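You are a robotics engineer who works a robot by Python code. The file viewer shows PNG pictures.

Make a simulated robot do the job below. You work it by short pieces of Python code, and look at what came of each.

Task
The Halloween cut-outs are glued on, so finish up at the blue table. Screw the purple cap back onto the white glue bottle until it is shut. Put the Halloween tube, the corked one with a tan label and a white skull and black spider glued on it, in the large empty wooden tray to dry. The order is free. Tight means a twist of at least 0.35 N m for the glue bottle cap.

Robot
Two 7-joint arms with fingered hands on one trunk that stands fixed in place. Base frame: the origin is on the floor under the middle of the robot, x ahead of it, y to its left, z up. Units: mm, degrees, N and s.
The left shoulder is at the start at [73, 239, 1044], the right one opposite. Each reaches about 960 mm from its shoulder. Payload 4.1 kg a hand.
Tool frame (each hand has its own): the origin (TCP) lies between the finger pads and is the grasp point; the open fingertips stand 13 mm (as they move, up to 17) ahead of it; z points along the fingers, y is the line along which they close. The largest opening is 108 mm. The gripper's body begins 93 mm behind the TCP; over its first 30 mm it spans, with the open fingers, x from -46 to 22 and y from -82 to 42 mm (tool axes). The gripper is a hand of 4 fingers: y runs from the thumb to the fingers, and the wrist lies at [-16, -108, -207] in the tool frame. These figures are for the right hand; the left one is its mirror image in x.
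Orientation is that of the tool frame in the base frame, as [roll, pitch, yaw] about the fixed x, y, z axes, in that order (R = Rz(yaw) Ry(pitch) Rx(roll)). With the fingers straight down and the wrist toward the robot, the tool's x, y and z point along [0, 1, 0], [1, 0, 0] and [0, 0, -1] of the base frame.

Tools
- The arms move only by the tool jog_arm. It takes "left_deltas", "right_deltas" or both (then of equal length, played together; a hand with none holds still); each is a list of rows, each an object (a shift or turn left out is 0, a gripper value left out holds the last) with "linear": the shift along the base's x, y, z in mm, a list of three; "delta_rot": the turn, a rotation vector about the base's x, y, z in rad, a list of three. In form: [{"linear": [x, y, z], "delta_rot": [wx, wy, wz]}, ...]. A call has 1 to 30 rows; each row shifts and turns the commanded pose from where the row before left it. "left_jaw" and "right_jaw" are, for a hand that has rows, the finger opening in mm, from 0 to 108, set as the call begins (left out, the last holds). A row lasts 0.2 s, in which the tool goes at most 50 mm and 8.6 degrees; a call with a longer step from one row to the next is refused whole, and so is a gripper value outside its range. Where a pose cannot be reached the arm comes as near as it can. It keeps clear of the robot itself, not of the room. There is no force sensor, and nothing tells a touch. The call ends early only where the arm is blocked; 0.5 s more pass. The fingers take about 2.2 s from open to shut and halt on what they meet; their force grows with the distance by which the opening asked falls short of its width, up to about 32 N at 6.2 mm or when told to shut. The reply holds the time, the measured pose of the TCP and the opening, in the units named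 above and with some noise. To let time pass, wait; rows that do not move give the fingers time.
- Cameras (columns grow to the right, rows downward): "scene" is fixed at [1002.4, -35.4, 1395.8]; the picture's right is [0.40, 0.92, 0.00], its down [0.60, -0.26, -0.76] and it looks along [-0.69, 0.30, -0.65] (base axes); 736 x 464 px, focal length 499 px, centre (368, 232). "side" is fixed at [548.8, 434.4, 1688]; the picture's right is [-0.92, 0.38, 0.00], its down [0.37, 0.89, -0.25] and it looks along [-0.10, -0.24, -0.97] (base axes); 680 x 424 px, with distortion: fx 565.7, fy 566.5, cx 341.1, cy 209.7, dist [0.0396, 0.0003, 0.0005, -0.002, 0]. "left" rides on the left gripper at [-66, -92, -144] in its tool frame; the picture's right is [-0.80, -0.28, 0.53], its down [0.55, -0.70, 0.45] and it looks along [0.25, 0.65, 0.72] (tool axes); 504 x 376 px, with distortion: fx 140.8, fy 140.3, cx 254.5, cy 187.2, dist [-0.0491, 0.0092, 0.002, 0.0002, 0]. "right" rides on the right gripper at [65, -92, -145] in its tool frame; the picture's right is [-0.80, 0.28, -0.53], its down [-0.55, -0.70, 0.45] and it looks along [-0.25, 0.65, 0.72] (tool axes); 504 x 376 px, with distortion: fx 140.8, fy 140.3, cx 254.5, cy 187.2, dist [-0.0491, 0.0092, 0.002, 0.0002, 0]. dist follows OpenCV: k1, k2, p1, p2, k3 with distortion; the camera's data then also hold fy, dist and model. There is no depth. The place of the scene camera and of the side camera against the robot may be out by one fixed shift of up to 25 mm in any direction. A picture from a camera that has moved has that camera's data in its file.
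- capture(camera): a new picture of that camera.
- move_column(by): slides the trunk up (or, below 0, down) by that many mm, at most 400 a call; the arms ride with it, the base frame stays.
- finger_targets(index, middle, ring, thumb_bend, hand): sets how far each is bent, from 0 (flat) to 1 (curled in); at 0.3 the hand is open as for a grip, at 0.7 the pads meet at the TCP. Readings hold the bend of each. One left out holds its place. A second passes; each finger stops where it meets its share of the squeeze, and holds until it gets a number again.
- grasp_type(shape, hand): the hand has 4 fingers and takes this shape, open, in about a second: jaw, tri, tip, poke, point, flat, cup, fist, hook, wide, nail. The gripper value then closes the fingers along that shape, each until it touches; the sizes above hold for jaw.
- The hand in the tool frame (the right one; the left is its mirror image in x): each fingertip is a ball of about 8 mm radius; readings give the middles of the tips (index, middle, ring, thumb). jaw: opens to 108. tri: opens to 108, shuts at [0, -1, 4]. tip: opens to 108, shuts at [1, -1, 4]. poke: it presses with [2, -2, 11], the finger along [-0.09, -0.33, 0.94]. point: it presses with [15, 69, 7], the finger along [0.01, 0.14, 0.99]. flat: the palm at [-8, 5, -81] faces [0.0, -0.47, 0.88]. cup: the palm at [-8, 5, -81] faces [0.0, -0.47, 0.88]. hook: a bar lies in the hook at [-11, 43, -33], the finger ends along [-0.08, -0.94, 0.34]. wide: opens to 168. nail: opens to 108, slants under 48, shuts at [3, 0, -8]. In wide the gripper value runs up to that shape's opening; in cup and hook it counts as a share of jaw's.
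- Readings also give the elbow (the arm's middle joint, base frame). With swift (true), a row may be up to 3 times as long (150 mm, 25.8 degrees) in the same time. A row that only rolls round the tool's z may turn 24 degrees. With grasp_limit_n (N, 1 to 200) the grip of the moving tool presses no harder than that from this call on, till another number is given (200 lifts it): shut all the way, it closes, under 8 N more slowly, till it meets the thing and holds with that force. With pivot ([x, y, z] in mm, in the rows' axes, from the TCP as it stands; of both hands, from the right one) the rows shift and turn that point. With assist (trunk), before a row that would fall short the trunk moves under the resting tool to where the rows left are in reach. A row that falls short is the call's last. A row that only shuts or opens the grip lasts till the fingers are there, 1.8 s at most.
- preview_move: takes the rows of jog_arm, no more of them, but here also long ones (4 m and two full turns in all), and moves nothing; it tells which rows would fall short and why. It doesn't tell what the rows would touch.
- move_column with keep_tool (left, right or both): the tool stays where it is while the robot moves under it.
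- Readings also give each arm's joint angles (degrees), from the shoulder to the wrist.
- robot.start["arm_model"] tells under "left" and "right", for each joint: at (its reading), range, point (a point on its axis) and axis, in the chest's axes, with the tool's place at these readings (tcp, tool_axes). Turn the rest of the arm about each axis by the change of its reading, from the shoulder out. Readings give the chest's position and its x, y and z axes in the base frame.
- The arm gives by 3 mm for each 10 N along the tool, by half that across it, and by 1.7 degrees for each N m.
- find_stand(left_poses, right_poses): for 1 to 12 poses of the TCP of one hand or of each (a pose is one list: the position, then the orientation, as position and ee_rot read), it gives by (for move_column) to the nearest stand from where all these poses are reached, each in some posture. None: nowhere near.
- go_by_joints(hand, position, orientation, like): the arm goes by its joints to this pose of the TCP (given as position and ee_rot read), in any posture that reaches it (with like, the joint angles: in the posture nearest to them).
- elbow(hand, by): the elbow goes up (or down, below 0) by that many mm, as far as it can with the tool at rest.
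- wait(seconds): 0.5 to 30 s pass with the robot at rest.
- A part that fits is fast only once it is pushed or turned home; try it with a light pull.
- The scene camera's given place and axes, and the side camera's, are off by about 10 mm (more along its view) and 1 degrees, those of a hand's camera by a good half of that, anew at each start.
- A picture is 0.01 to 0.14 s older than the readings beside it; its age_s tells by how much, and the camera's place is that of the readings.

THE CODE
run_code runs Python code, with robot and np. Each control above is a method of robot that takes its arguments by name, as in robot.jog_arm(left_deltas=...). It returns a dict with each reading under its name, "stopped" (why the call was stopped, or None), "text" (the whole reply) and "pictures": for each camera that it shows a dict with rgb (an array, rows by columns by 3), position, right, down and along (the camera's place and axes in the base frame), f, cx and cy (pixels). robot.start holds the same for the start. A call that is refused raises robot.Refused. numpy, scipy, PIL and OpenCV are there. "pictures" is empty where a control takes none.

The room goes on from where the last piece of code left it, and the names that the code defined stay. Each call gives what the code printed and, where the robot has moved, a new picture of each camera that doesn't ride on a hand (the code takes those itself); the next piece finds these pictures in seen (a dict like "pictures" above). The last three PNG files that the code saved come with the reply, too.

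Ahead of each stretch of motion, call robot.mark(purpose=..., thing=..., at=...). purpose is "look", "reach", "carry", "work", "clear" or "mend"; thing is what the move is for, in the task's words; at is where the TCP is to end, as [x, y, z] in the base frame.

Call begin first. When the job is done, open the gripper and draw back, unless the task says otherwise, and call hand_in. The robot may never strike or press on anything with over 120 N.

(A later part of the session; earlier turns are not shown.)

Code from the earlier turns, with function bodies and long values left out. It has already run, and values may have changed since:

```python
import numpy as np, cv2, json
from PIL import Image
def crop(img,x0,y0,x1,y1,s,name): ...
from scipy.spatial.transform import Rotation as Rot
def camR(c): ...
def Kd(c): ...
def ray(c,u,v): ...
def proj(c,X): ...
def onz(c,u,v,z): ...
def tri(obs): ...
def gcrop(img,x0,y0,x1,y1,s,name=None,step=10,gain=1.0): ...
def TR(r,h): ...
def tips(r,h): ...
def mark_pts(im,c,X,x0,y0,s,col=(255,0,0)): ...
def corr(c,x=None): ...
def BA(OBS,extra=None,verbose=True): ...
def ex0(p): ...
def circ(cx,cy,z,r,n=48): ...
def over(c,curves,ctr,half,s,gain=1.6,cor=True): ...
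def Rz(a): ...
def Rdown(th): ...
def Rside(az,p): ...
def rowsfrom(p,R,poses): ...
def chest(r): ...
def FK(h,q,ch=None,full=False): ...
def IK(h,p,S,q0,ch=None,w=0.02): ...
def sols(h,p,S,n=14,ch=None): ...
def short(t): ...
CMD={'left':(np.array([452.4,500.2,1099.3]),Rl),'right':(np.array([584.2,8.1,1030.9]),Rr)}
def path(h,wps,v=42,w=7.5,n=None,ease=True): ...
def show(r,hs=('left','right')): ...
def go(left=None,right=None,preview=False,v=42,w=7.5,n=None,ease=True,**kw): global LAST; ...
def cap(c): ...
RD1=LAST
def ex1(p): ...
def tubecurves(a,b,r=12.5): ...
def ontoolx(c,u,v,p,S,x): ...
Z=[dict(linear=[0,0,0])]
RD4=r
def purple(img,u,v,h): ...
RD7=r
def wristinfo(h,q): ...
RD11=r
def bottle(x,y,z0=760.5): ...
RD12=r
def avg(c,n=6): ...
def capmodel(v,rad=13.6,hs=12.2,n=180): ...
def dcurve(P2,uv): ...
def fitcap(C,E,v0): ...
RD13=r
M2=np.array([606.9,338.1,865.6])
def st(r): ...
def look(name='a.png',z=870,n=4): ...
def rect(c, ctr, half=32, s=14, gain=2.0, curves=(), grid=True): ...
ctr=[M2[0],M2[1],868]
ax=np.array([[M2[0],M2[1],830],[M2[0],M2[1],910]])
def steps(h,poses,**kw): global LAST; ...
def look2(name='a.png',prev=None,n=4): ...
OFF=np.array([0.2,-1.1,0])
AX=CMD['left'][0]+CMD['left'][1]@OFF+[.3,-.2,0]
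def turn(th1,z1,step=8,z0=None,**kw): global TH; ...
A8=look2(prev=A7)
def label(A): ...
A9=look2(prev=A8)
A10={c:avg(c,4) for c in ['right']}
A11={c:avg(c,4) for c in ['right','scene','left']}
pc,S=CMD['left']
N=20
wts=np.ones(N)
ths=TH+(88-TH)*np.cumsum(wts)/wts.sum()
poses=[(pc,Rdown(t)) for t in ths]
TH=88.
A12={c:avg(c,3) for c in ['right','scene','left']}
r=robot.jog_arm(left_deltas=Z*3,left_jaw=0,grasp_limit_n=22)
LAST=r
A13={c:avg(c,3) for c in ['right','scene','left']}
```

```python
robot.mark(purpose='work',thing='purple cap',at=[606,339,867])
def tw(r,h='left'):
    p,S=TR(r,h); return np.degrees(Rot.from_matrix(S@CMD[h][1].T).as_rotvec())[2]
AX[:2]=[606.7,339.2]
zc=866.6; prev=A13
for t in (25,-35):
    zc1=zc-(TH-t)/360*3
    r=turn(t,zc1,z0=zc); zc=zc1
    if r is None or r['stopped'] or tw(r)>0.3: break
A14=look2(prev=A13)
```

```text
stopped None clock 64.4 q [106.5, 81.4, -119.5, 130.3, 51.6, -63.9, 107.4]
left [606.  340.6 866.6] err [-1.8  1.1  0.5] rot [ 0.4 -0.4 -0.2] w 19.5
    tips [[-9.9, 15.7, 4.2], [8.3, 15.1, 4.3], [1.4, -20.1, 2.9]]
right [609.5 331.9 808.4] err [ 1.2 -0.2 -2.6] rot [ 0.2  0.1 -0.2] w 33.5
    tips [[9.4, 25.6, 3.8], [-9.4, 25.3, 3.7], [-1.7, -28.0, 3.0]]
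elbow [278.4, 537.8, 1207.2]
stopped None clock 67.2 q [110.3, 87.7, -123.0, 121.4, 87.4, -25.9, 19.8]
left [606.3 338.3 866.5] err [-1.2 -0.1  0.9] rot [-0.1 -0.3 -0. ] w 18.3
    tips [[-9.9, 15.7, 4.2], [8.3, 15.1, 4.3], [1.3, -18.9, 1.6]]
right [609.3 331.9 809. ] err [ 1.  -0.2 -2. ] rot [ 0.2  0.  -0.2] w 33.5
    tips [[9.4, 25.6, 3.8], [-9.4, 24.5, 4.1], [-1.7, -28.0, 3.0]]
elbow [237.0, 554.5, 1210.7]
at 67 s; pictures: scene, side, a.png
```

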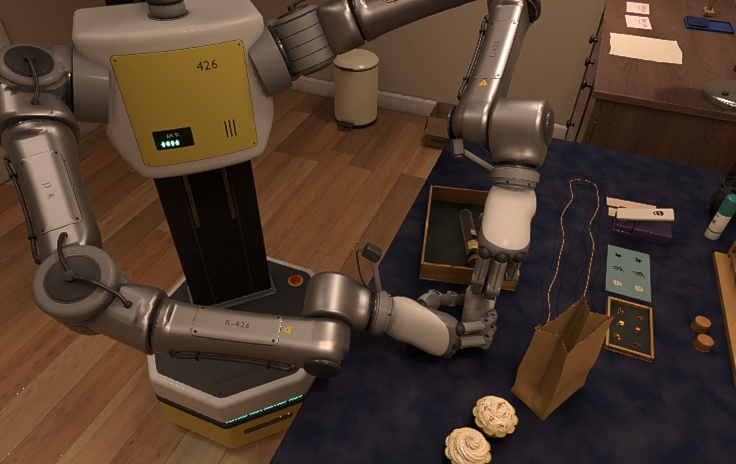

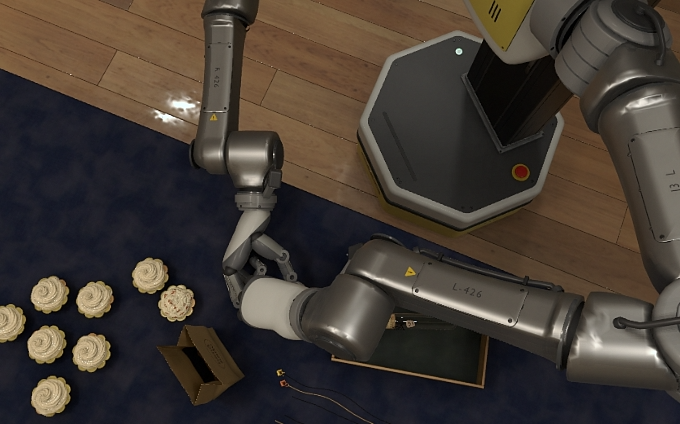

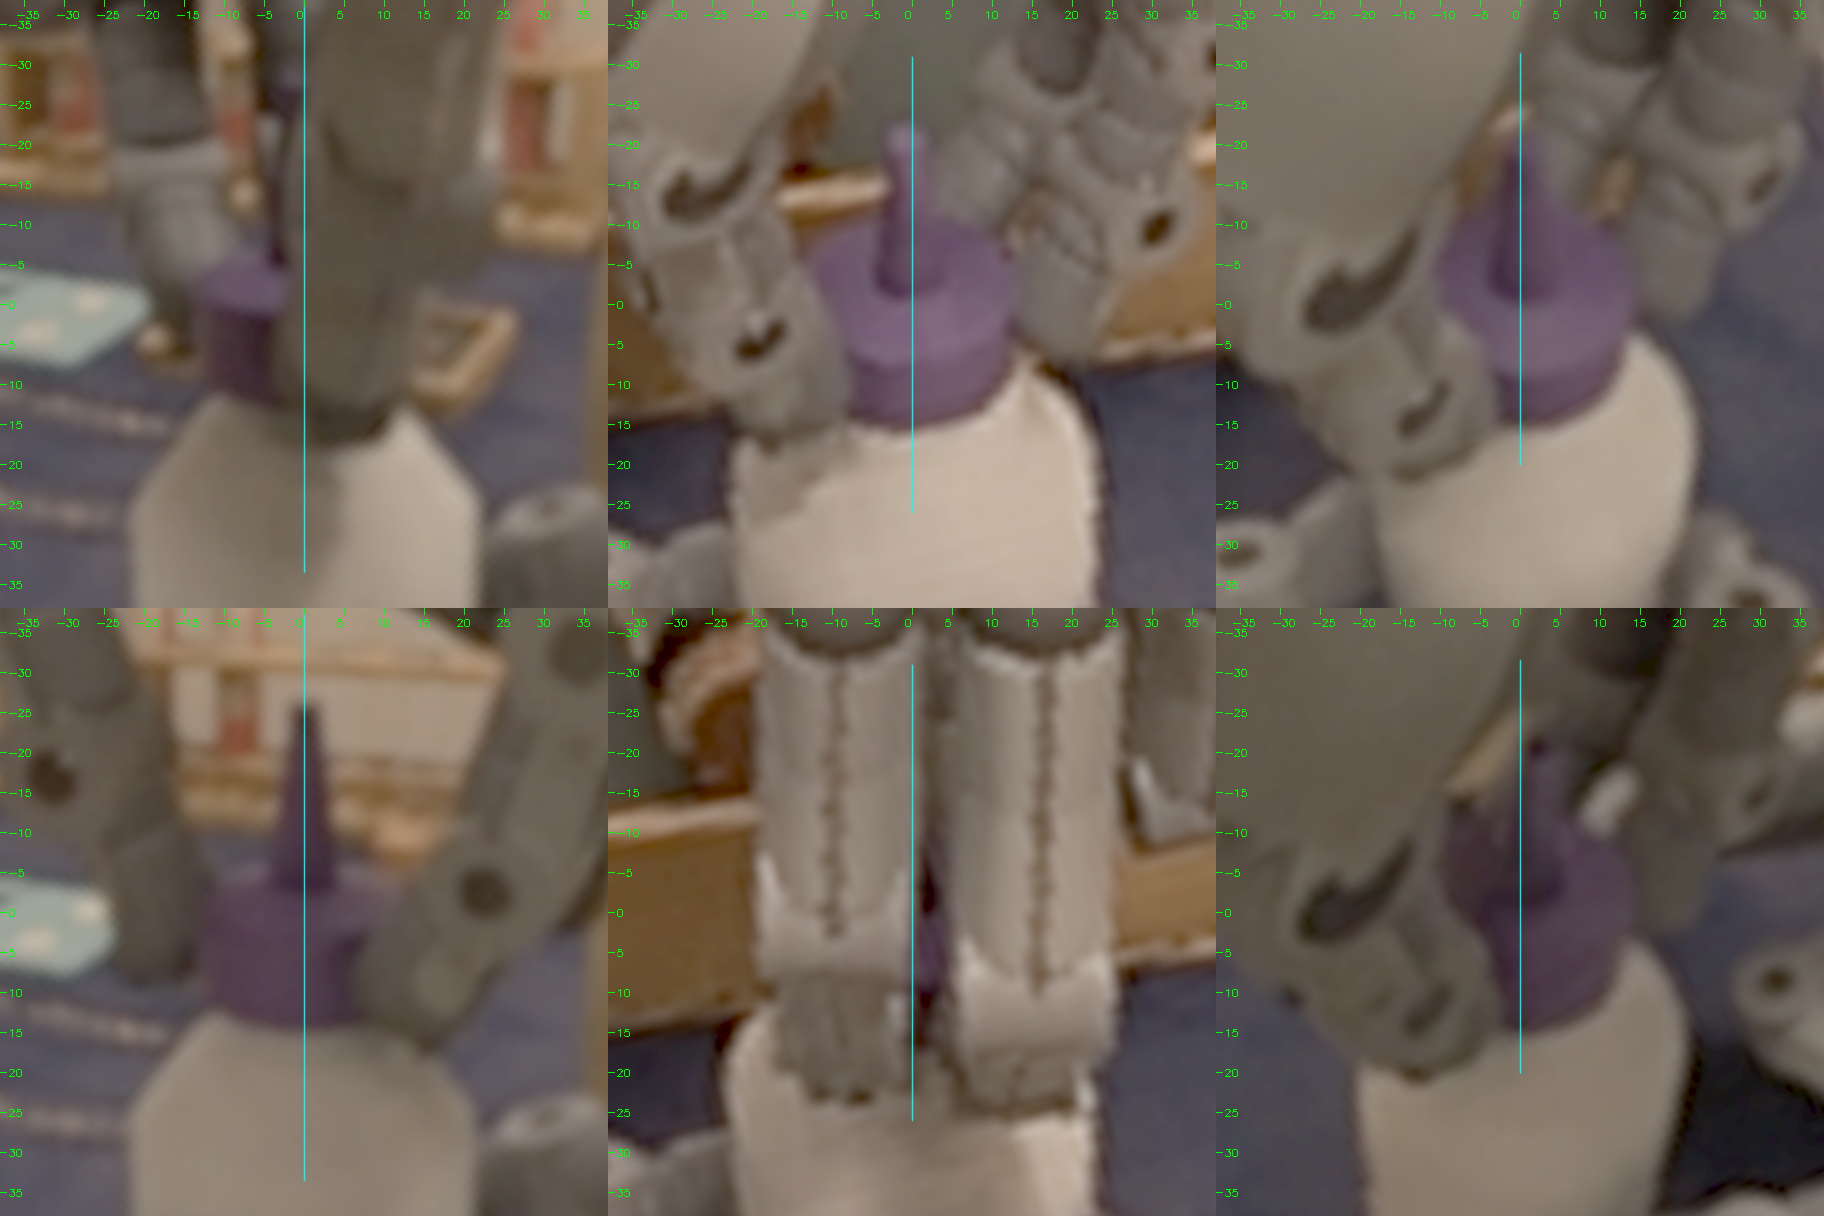

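```python
zc=865.2
for t in (-90,-130,-162):
    zc1=zc-(TH-t)/360*3.5
    r=turn(t,zc1,z0=zc); zc=zc1
    if r is None or r['stopped'] or tw(r)>0.25: break
A15=look2(prev=A14)
Image.fromarray(np.vstack([label(A8),label(A15)])).save('b.png')
```

```text
stopped None clock 69.1 q [93.5, 78.8, -95.4, 94.3, 142.2, -62.2, -71.8]
left [605.6 337.  866.7] err [-0.9 -1.1  2. ] rot [-0.5  0.1  0.1] w 18.4
    tips [[-9.7, 14.8, 4.3], [8.9, 13.8, 4.6], [1.3, -18.9, 1.6]]
right [610.5 330.2 809.4] err [ 2.2 -1.9 -1.6] rot [ 0.1 -0.1 -0.4] w 33.3
    tips [[9.4, 25.6, 3.8], [-9.4, 24.5, 4.1], [-2.4, -28.6, 3.5]]
elbow [302.4, 538.6, 1170.7]
stopped None clock 70.6 q [89.6, 67.9, -88.1, 80.9, 140.9, -90.1, -102.9]
left [605.4 336.7 866.5] err [-0.4 -1.8  2.2] rot [-0.6 -0.1  0.2] w 18.3
    tips [[-8.9, 16.9, 3.5], [9.6, 10.9, 3.1], [1.5, -20.2, 2.1]]
right [612.3 331.9 809.7] err [ 4.  -0.2 -1.3] rot [ 0.4 -0.1 -0.8] w 32.1
    tips [[10.5, 23.4, 3.7], [-9.3, 23.0, 3.0], [-2.2, -29.3, 3.3]]
elbow [358.5, 498.9, 1148.3]
stopped None clock 71.9 q [91.3, 61.0, -88.6, 77.8, 134.7, -105.5, -126.5]
left [604.6 335.4 867.1] err [-1.  -3.7  3.1] rot [-0.9  0.4  0.2] w 10.9
    tips [[-13.0, 16.2, 5.6], [10.2, 4.2, 1.3], [0.5, -15.8, 2.3]]
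right [610.6 334.  811.2] err [2.3 1.9 0.2] rot [ 0.2 -0.1 -0.4] w 31.9
    tips [[9.6, 24.5, 4.2], [-9.9, 22.9, 4.1], [-2.5, -29.0, 3.3]]
elbow [389.0, 460.6, 1141.3]
at 72 s; pictures: scene, side, a.png, b.png
```

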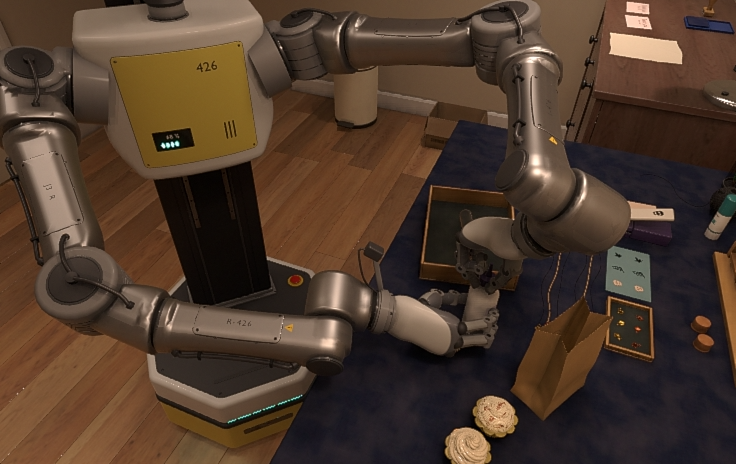

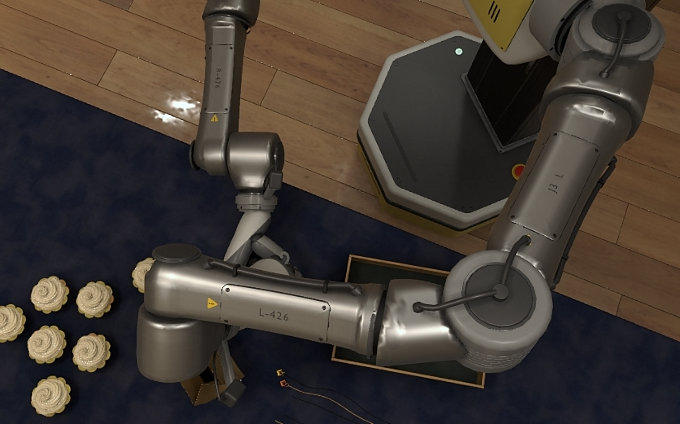

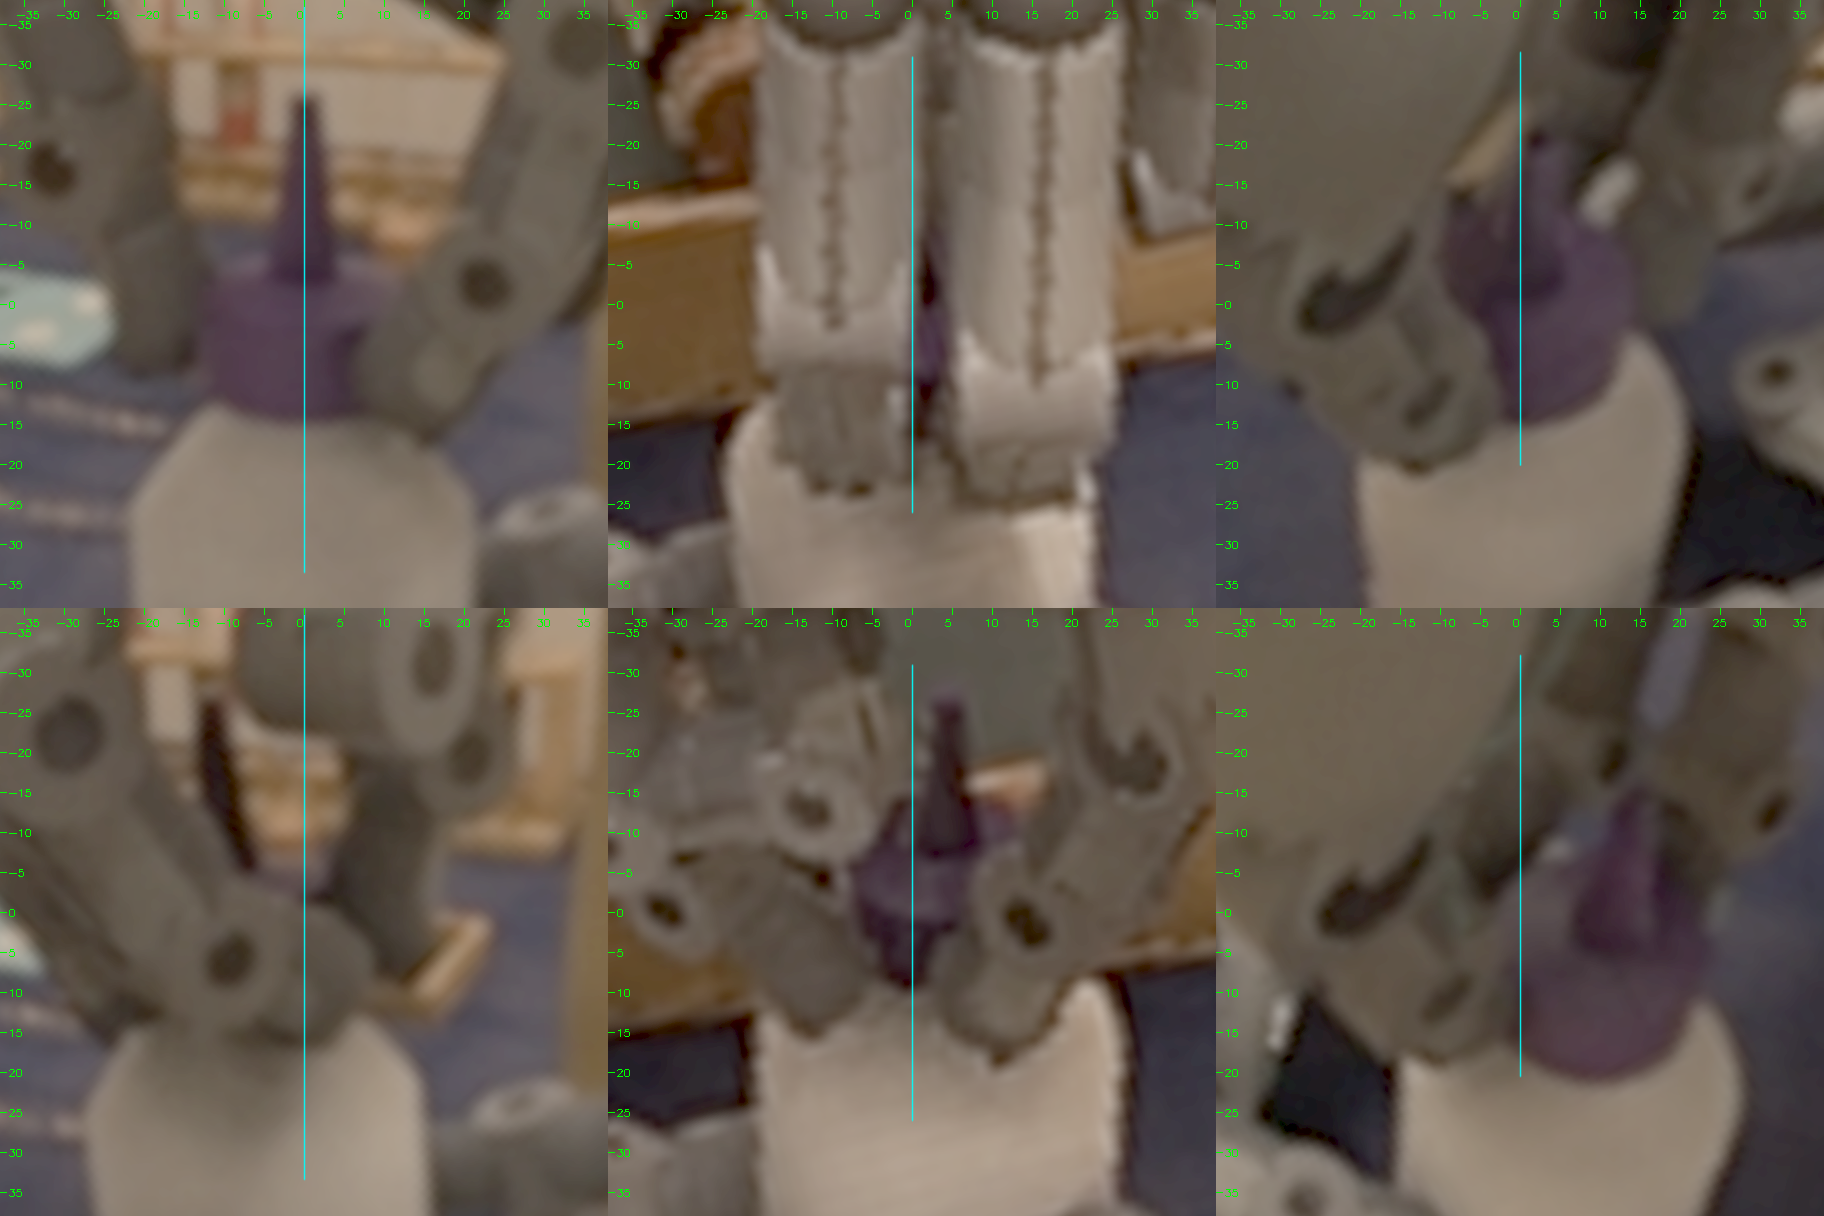

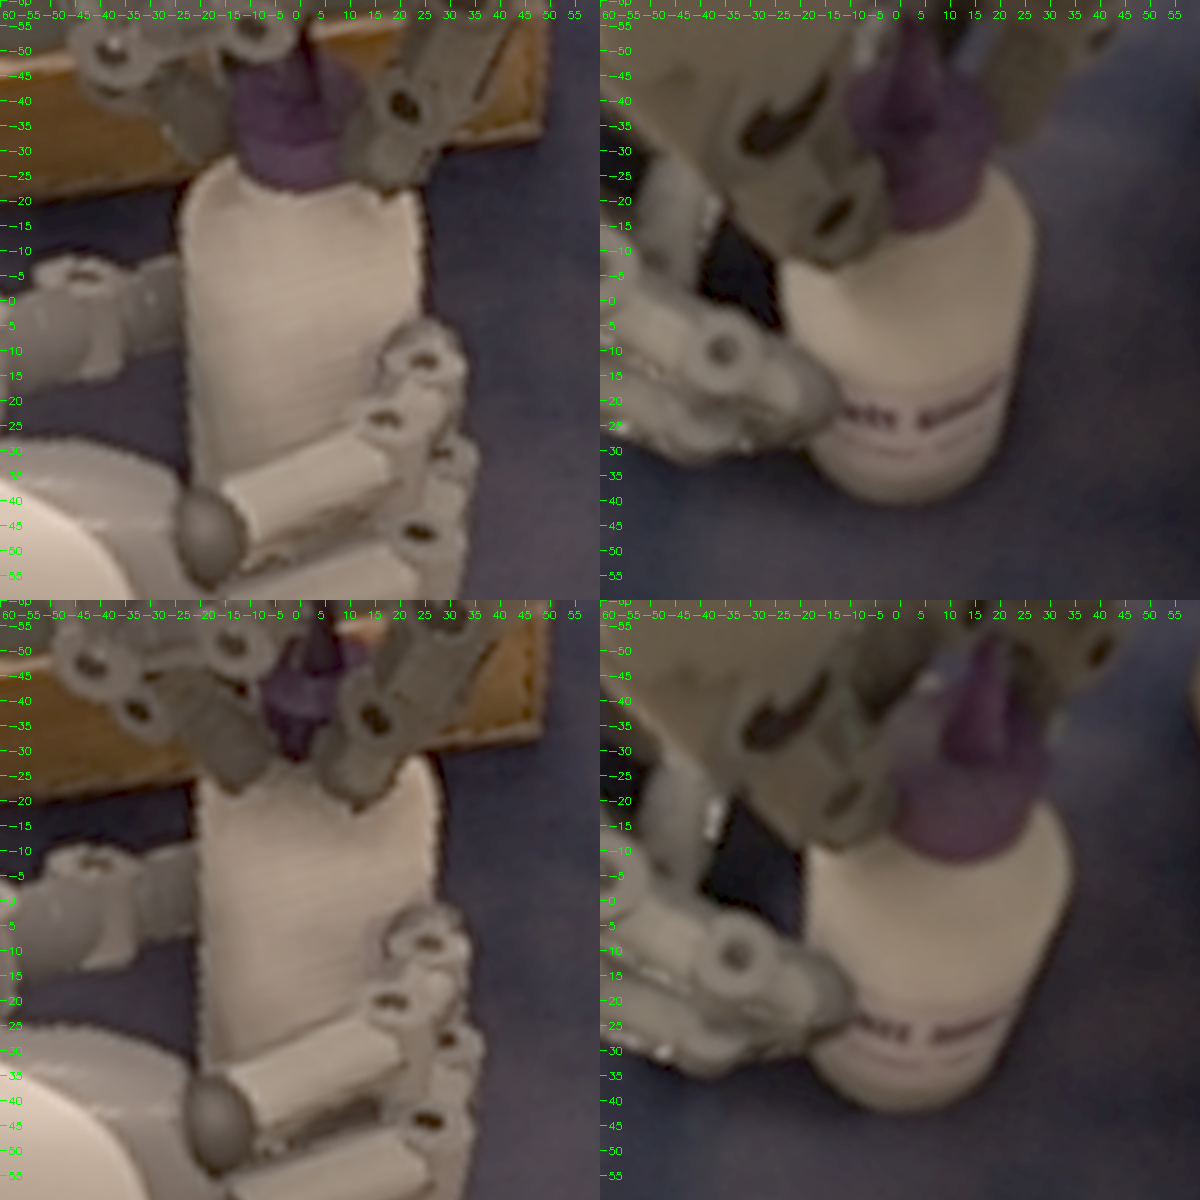

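```python
RD15=LAST
def defl(r,h):
    p,S=TR(r,h); a,B=FK(h,r[h+'_joint angles'],chest(r)); return p-a,np.degrees(Rot.from_matrix(S@B.T).as_rotvec())
np.set_printoptions(precision=2)
for nm,r in (('RD11',RD11),('RD12',RD12),('RD13',RD13),('now',RD15)):
    print(nm,r['right_joint angles'],r['chest position'],r['chest axes'],*defl(r,'right'))
for nm,r in (('RD1',RD1),('RD4',RD4),('RD7',RD7),('RD11',RD11),('RD13',RD13),('now',RD15)):
    print(nm,r['left_joint angles'],*defl(r,'left'))
print(RD15['text'])
ax2=np.array([[M2[0],M2[1],760],[M2[0],M2[1],910]])
Image.fromarray(np.hstack([rect(A15[c],[M2[0],M2[1],825],75,4,gain=1.8,curves=[ax2,circ(M2[0],M2[1],760.5,22.5)]) for c in ('right','scene','left')])).save('a.png')
```

```text
RD11 [68.3, 10.3, -70.9, 63.7, -103.1, 8.6, -111.6] [5.3, 1.8, 1042.1] [[1.0, 0.0, -0.0047], [0.0, 1.0, -0.0016], [0.0047, 0.0016, 1.0]] [ 3.44  1.39 -1.74] [ 0.02  0.24 -0.12]
RD12 [68.3, 10.4, -70.9, 63.7, -103.1, 8.6, -111.6] [5.3, 1.7, 1042.1] [[1.0, 0.0, -0.0047], [0.0, 1.0, -0.0016], [0.0047, 0.0016, 1.0]] [ 2.45  2.25 -1.42] [ 0.05  0.27 -0.03]
RD13 [68.3, 10.3, -71.4, 63.4, -102.1, 8.1, -112.3] [4.6, 1.1, 1044.2] [[1.0, 0.0, -0.0047], [0.0, 1.0, -0.0016], [0.0047, 0.0016, 1.0]] [ 3.36  2.5  -1.64] [ 0.    0.17 -0.02]
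now [68.2, 9.9, -69.9, 63.4, -104.9, 9.1, -110.4] [3.7, 0.2, 1041.4] [[1.0, 0.0001, -0.0041], [-0.0001, 1.0, -0.0013], [0.0041, 0.0013, 1.0]] [ 3.39  2.32 -2.95] [-0.18  0.25  0.08]
RD1 [60.7, 54.5, -51.1, 115.8, 45.0, -99.0, 83.1] [ 2.2   1.52 -2.09] [-0.13  0.17  0.07]
RD4 [21.7, 89.8, -19.7, 112.6, 128.3, -88.5, -87.8] [ 3.37  1.45 -2.18] [-0.09  0.26 -0.01]
RD7 [58.2, 42.3, -51.6, 99.9, 70.9, -63.5, 1.6] [ 2.81  3.08 -3.98] [-0.1   0.17 -0.04]
RD11 [92.3, 65.8, -84.1, 112.8, 87.9, -115.4, 157.2] [ 3.92  1.21 -2.11] [-0.2   0.31 -0.07]
RD13 [96.1, 65.2, -94.7, 113.9, 87.9, -107.3, 159.3] [ 3.76  3.53 -2.48] [-0.17  0.31  0.01]
now [91.3, 61.0, -88.6, 77.8, 134.7, -105.5, -126.5] [ 4.31  2.42 -2.43] [-0.02  0.23  0.12]
clock: 71.9
left_position: [604.6, 335.4, 867.1]
left_ee_rot: [179.4, -0.7, -71.8]
left_grip_width: 10.9
left_shape: tri
left_bend: [0.62, 0.71, 1.0, 0.62]
left_fingertips: [[-13.0, 16.2, 5.6], [10.2, 4.2, 1.3], [26.7, -5.4, -71.5], [0.5, -15.8, 2.3]]
left_joint angles: [91.3, 61.0, -88.6, 77.8, 134.7, -105.5, -126.5]
left_elbow: [389.0, 460.6, 1141.3]
right_position: [610.6, 334.0, 811.2]
right_ee_rot: [179.5, -70.2, 105.1]
right_grip_width: 31.9
right_shape: tri
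right_bend: [0.58, 0.59, 1.0, 0.55]
right_fingertips: [[9.6, 24.5, 4.2], [-9.9, 22.9, 4.1], [-27.6, -5.1, -70.3], [-2.5, -29.0, 3.3]]
right_joint angles: [68.2, 9.9, -69.9, 63.4, -104.9, 9.1, -110.4]
right_elbow: [443.3, -202.2, 905.5]
left joints allow a turn about the tool's z of: [60.0, -120.0]
trunk travel left (down, up): [-550.0, 390.0]
chest position: [3.7, 0.2, 1041.4]
chest axes: [[1.0, 0.0001, -0.0041], [-0.0001, 1.0, -0.0013], [0.0041, 0.0013, 1.0]]
at 72 s; pictures: a.png
```

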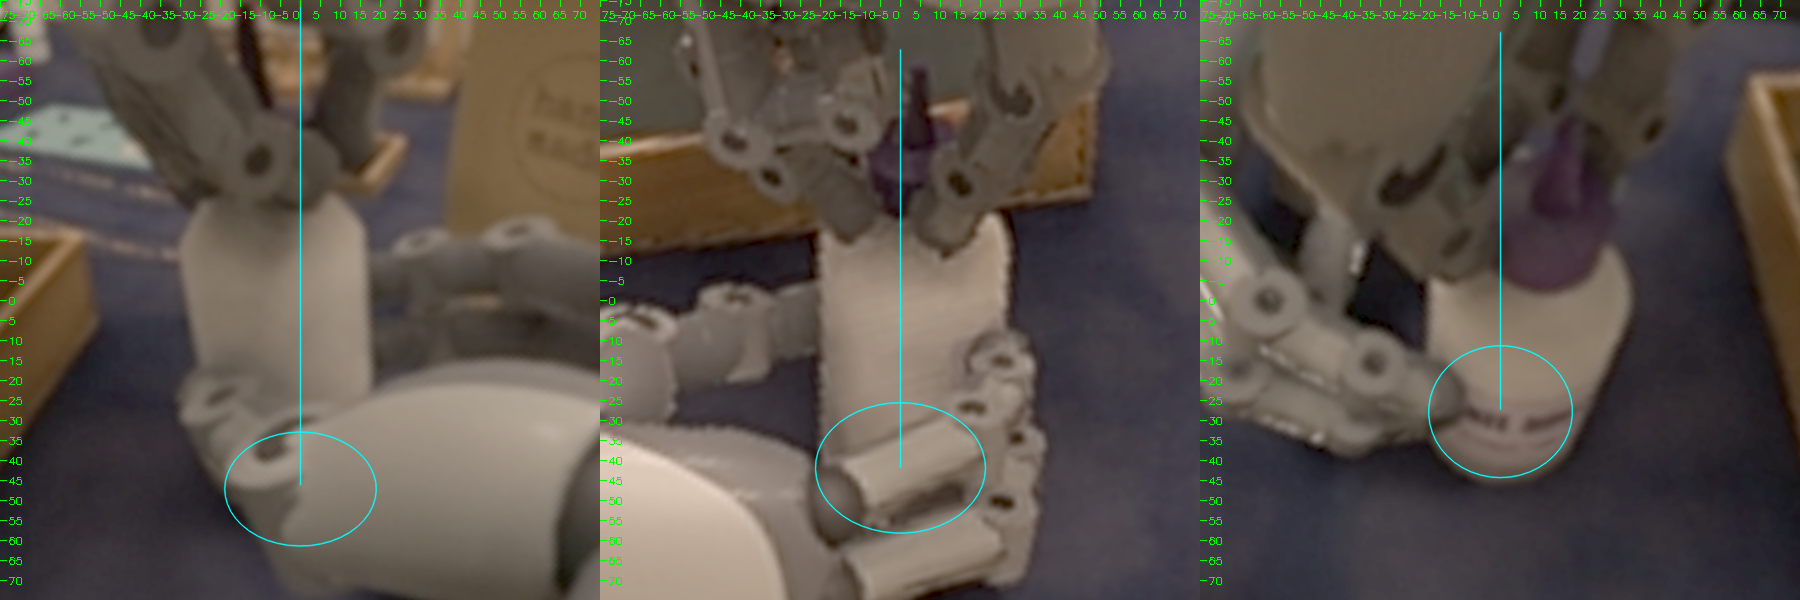

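```python
np.set_printoptions(precision=1)
robot.mark(purpose='mend',thing='white glue bottle',at=[605.6,339,865])
r=robot.jog_arm(left_deltas=Z,left_jaw=52); LAST=r; st(r)
A16={c:avg(c,4) for c in ['right','scene','left']}
def full(A): return np.hstack([rect(A[c],[M2[0],M2[1],835],75,4,gain=1.8,curves=[ax2,circ(M2[0],M2[1],760.5,22.5)]) for c in ('right','scene','left')])
Image.fromarray(full(A16)).save('a.png')
```

```text
left [604.4 339.3 865.3] err [-1.2  0.2  1.3] rot [-0.3  0.2 -0.1] w 52.5
    tips [[-9.3, 32.7, 3.4], [9.6, 34.0, 3.8], [3.4, -34.2, 3.2]]
right [609.1 331.9 808.2] err [ 0.8 -0.2 -2.8] rot [ 0.1 -0.  -0.2] w 32.4
    tips [[9.0, 24.5, 4.1], [-8.8, 23.8, 5.2], [-2.1, -27.9, 3.0]]
at 74 s; pictures: scene, side, a.png
```

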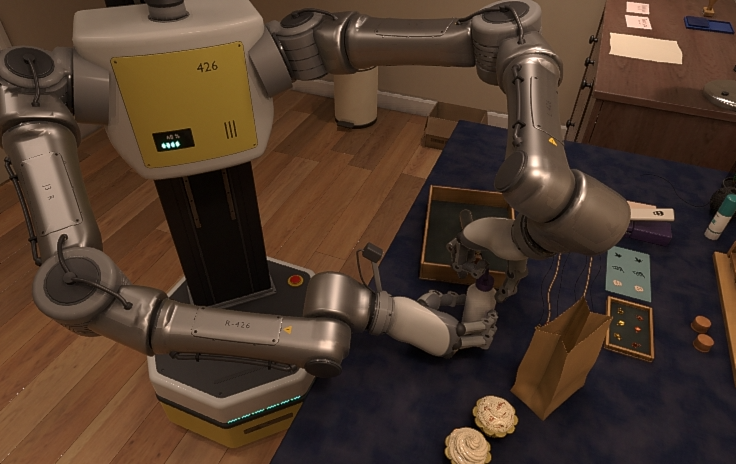

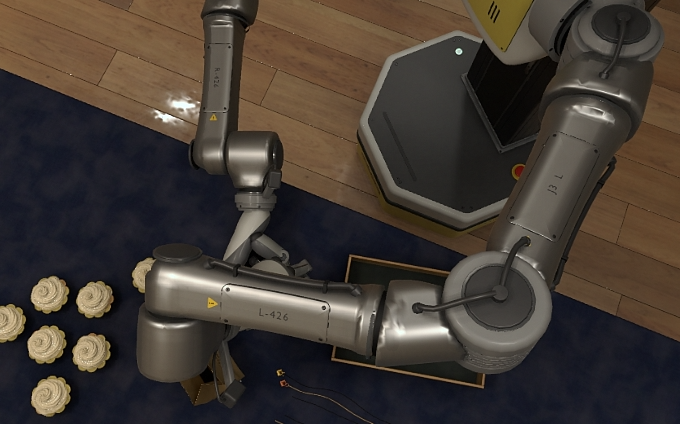

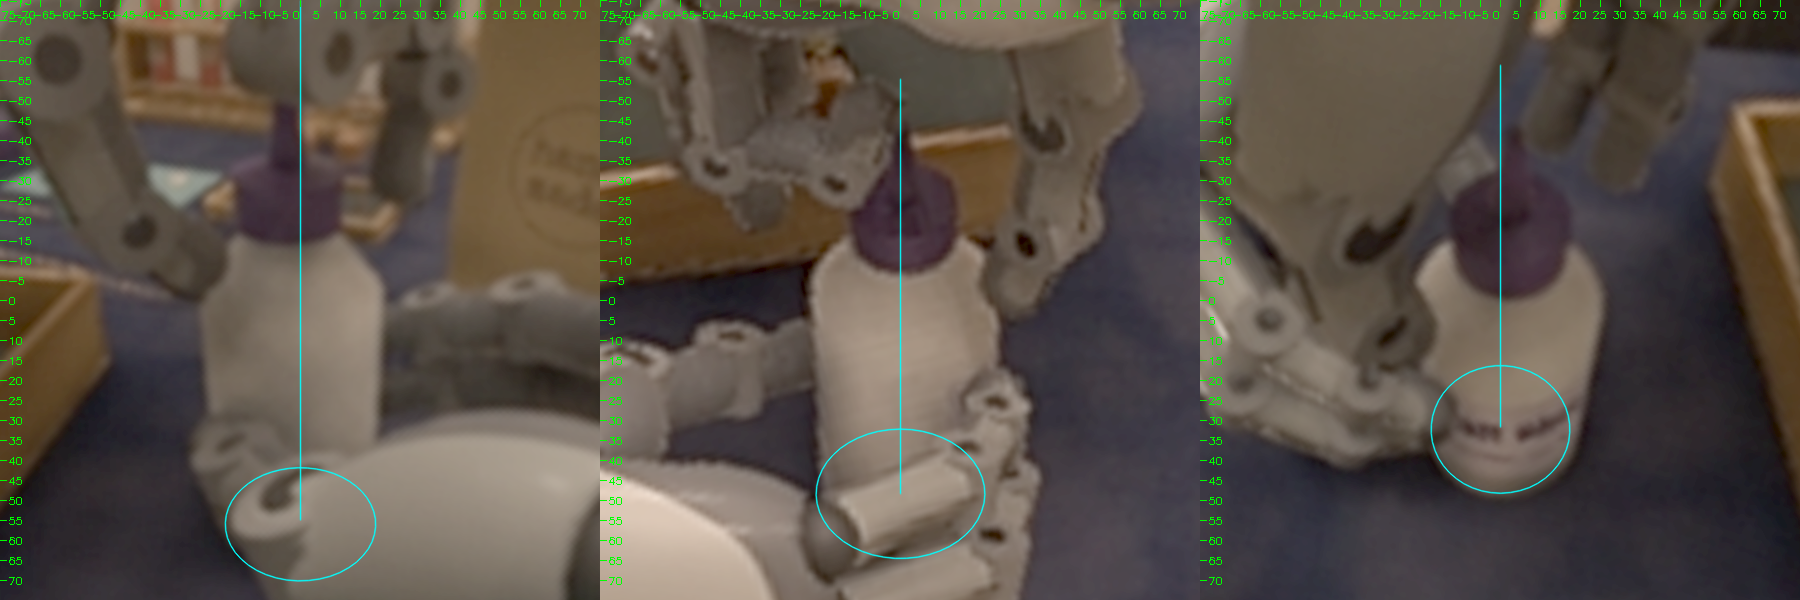

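```python
robot.mark(purpose='work',thing='purple cap',at=[605,341,866])
AX[:2]=[605.8,341.2]
S=Rdown(TH); pn=np.r_[AX[:2],864.6]-S@OFF
rows=rowsfrom(*CMD['left'],[(pn,S)])+Z*6
r=robot.jog_arm(left_deltas=rows,right_deltas=Z*7,left_jaw=0,right_jaw=0,grasp_limit_n=200); CMD['left']=(pn,S); LAST=r; st(r); RD17=r
A17={c:avg(c,6) for c in ['right','scene','left']}
Image.fromarray(np.hstack([rect(A17[c],ctr,38,8,curves=[ax]) for c in ('right','scene','left')])).save('a.png')
```

```text
left [602.7 340.1 863.5] err [-2.  -1.  -1.1] rot [-0.2  0.3 -0.2] w 13.8
    tips [[-7.8, 15.2, 5.3], [10.5, 14.4, 3.6], [1.2, -18.7, 3.0]]
right [608.6 331.6 808.4] err [ 0.3 -0.5 -2.6] rot [ 0.1 -0.1  0.1] w 31.8
    tips [[10.3, 25.1, 3.3], [-8.8, 23.8, 5.2], [-2.1, -27.9, 3.0]]
at 77 s; pictures: scene, side, a.png
```

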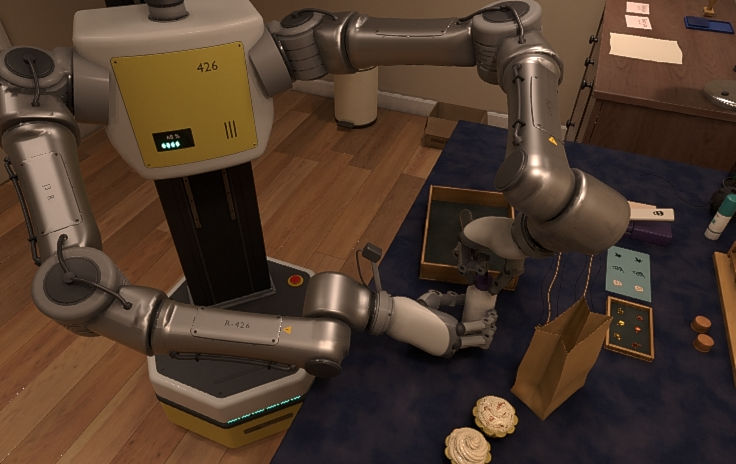

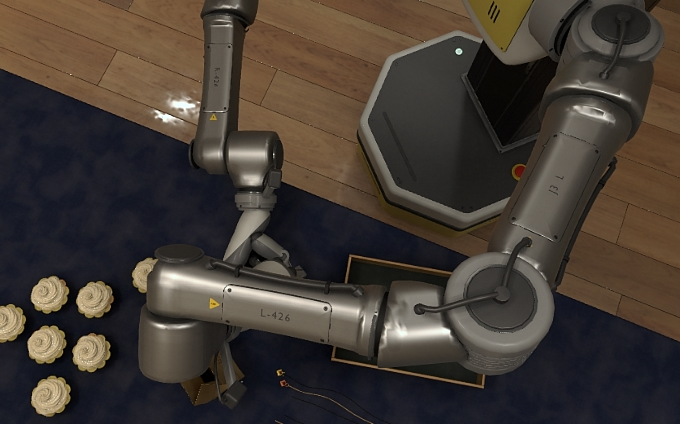

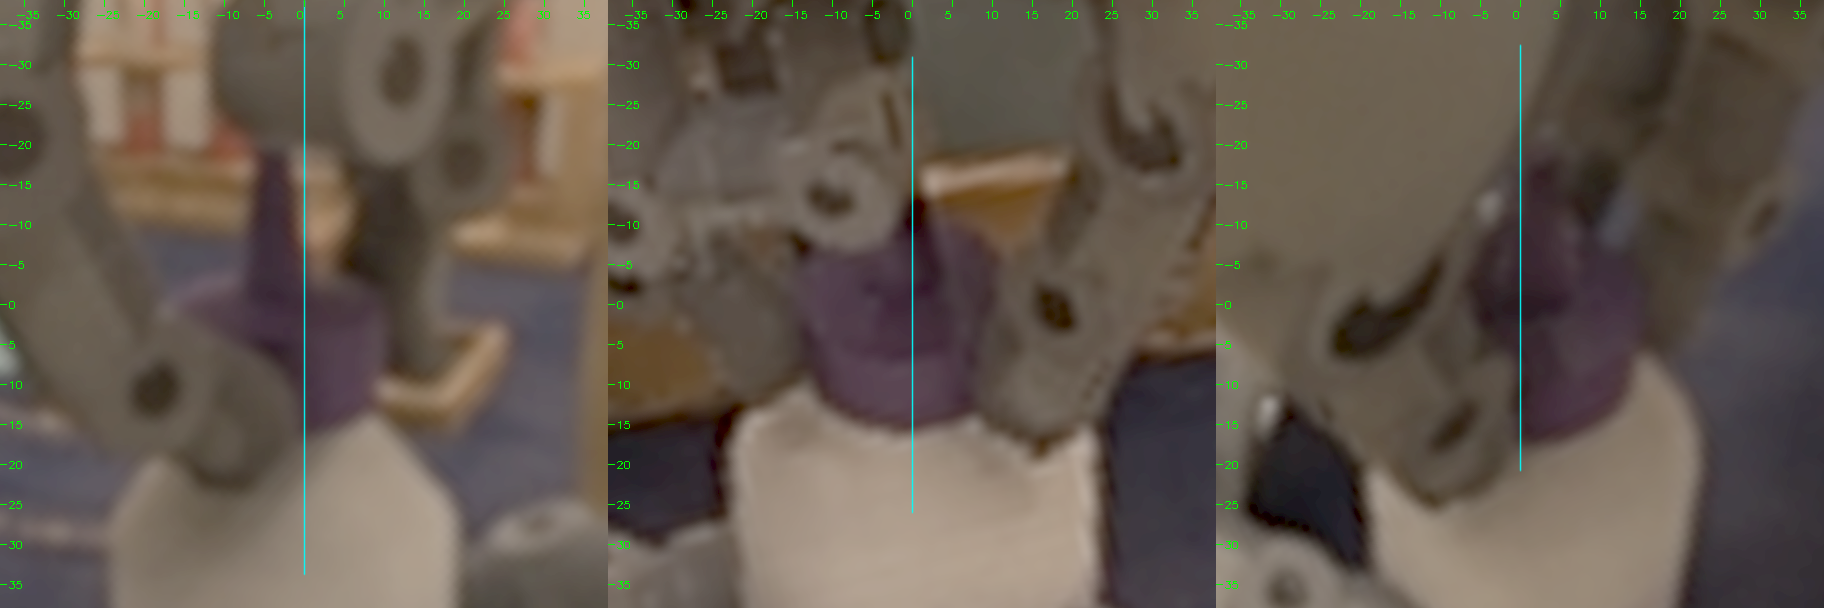

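```python
r=turn(-180,864.3,step=6); RD18=r
A18={c:avg(c,6) for c in ['right','scene','left']}
print(r['left_ee_rot'],r['right_ee_rot'],RD17['left_ee_rot'],RD17['right_ee_rot'],RD17['clock'])
Image.fromarray(np.vstack([np.hstack([rect(B[c],ctr,38,8,curves=[ax]) for c in ('right','scene','left')]) for B in (A17,A18)])).save('a.png')
Image.fromarray(np.vstack([label(A17),label(A18)])).save('b.png')
def camrot(a,b): return np.degrees(Rot.from_matrix(camR(b).T@camR(a)).as_rotvec())
np.set_printoptions(precision=2)
print('right cam rot vs free',camrot(A16['right'],A17['right']),camrot(A16['right'],A18['right']))
print('left cam rot',camrot(A17['left'],A18['left']),camrot(A16['left'],A18['left']))
```

```text
stopped None clock 77.8 q [91.1, 59.3, -88.4, 81.0, 127.4, -110.4, -138.9]
left [602.4 341.6 865.5] err [-2.3  0.2  1.2] rot [-0.1  0.1  0.3] w 13.8
    tips [[-7.0, 15.9, 4.8], [11.5, 11.5, 4.3], [1.2, -18.7, 3.0]]
right [612.3 331.6 809.4] err [ 4.  -0.5 -1.6] rot [ 0.2 -0.1 -0.5] w 30.6
    tips [[10.5, 24.5, 4.3], [-10.1, 23.0, 4.3], [-1.9, -28.8, 3.6]]
elbow [396.6, 451.9, 1140.7]
[179.9, -0.1, -89.7] [179.5, -70.2, 105.0] [179.7, -0.1, -72.2] [179.7, -70.1, 105.4] 76.6
right cam rot vs free [ 0.01 -0.05  0.12] [ 0.15 -0.16 -0.23]
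left cam rot [  0.09  -0.24 -17.56] [  0.15  -0.19 -17.75]
at 78 s; pictures: scene, side, a.png, b.png
```

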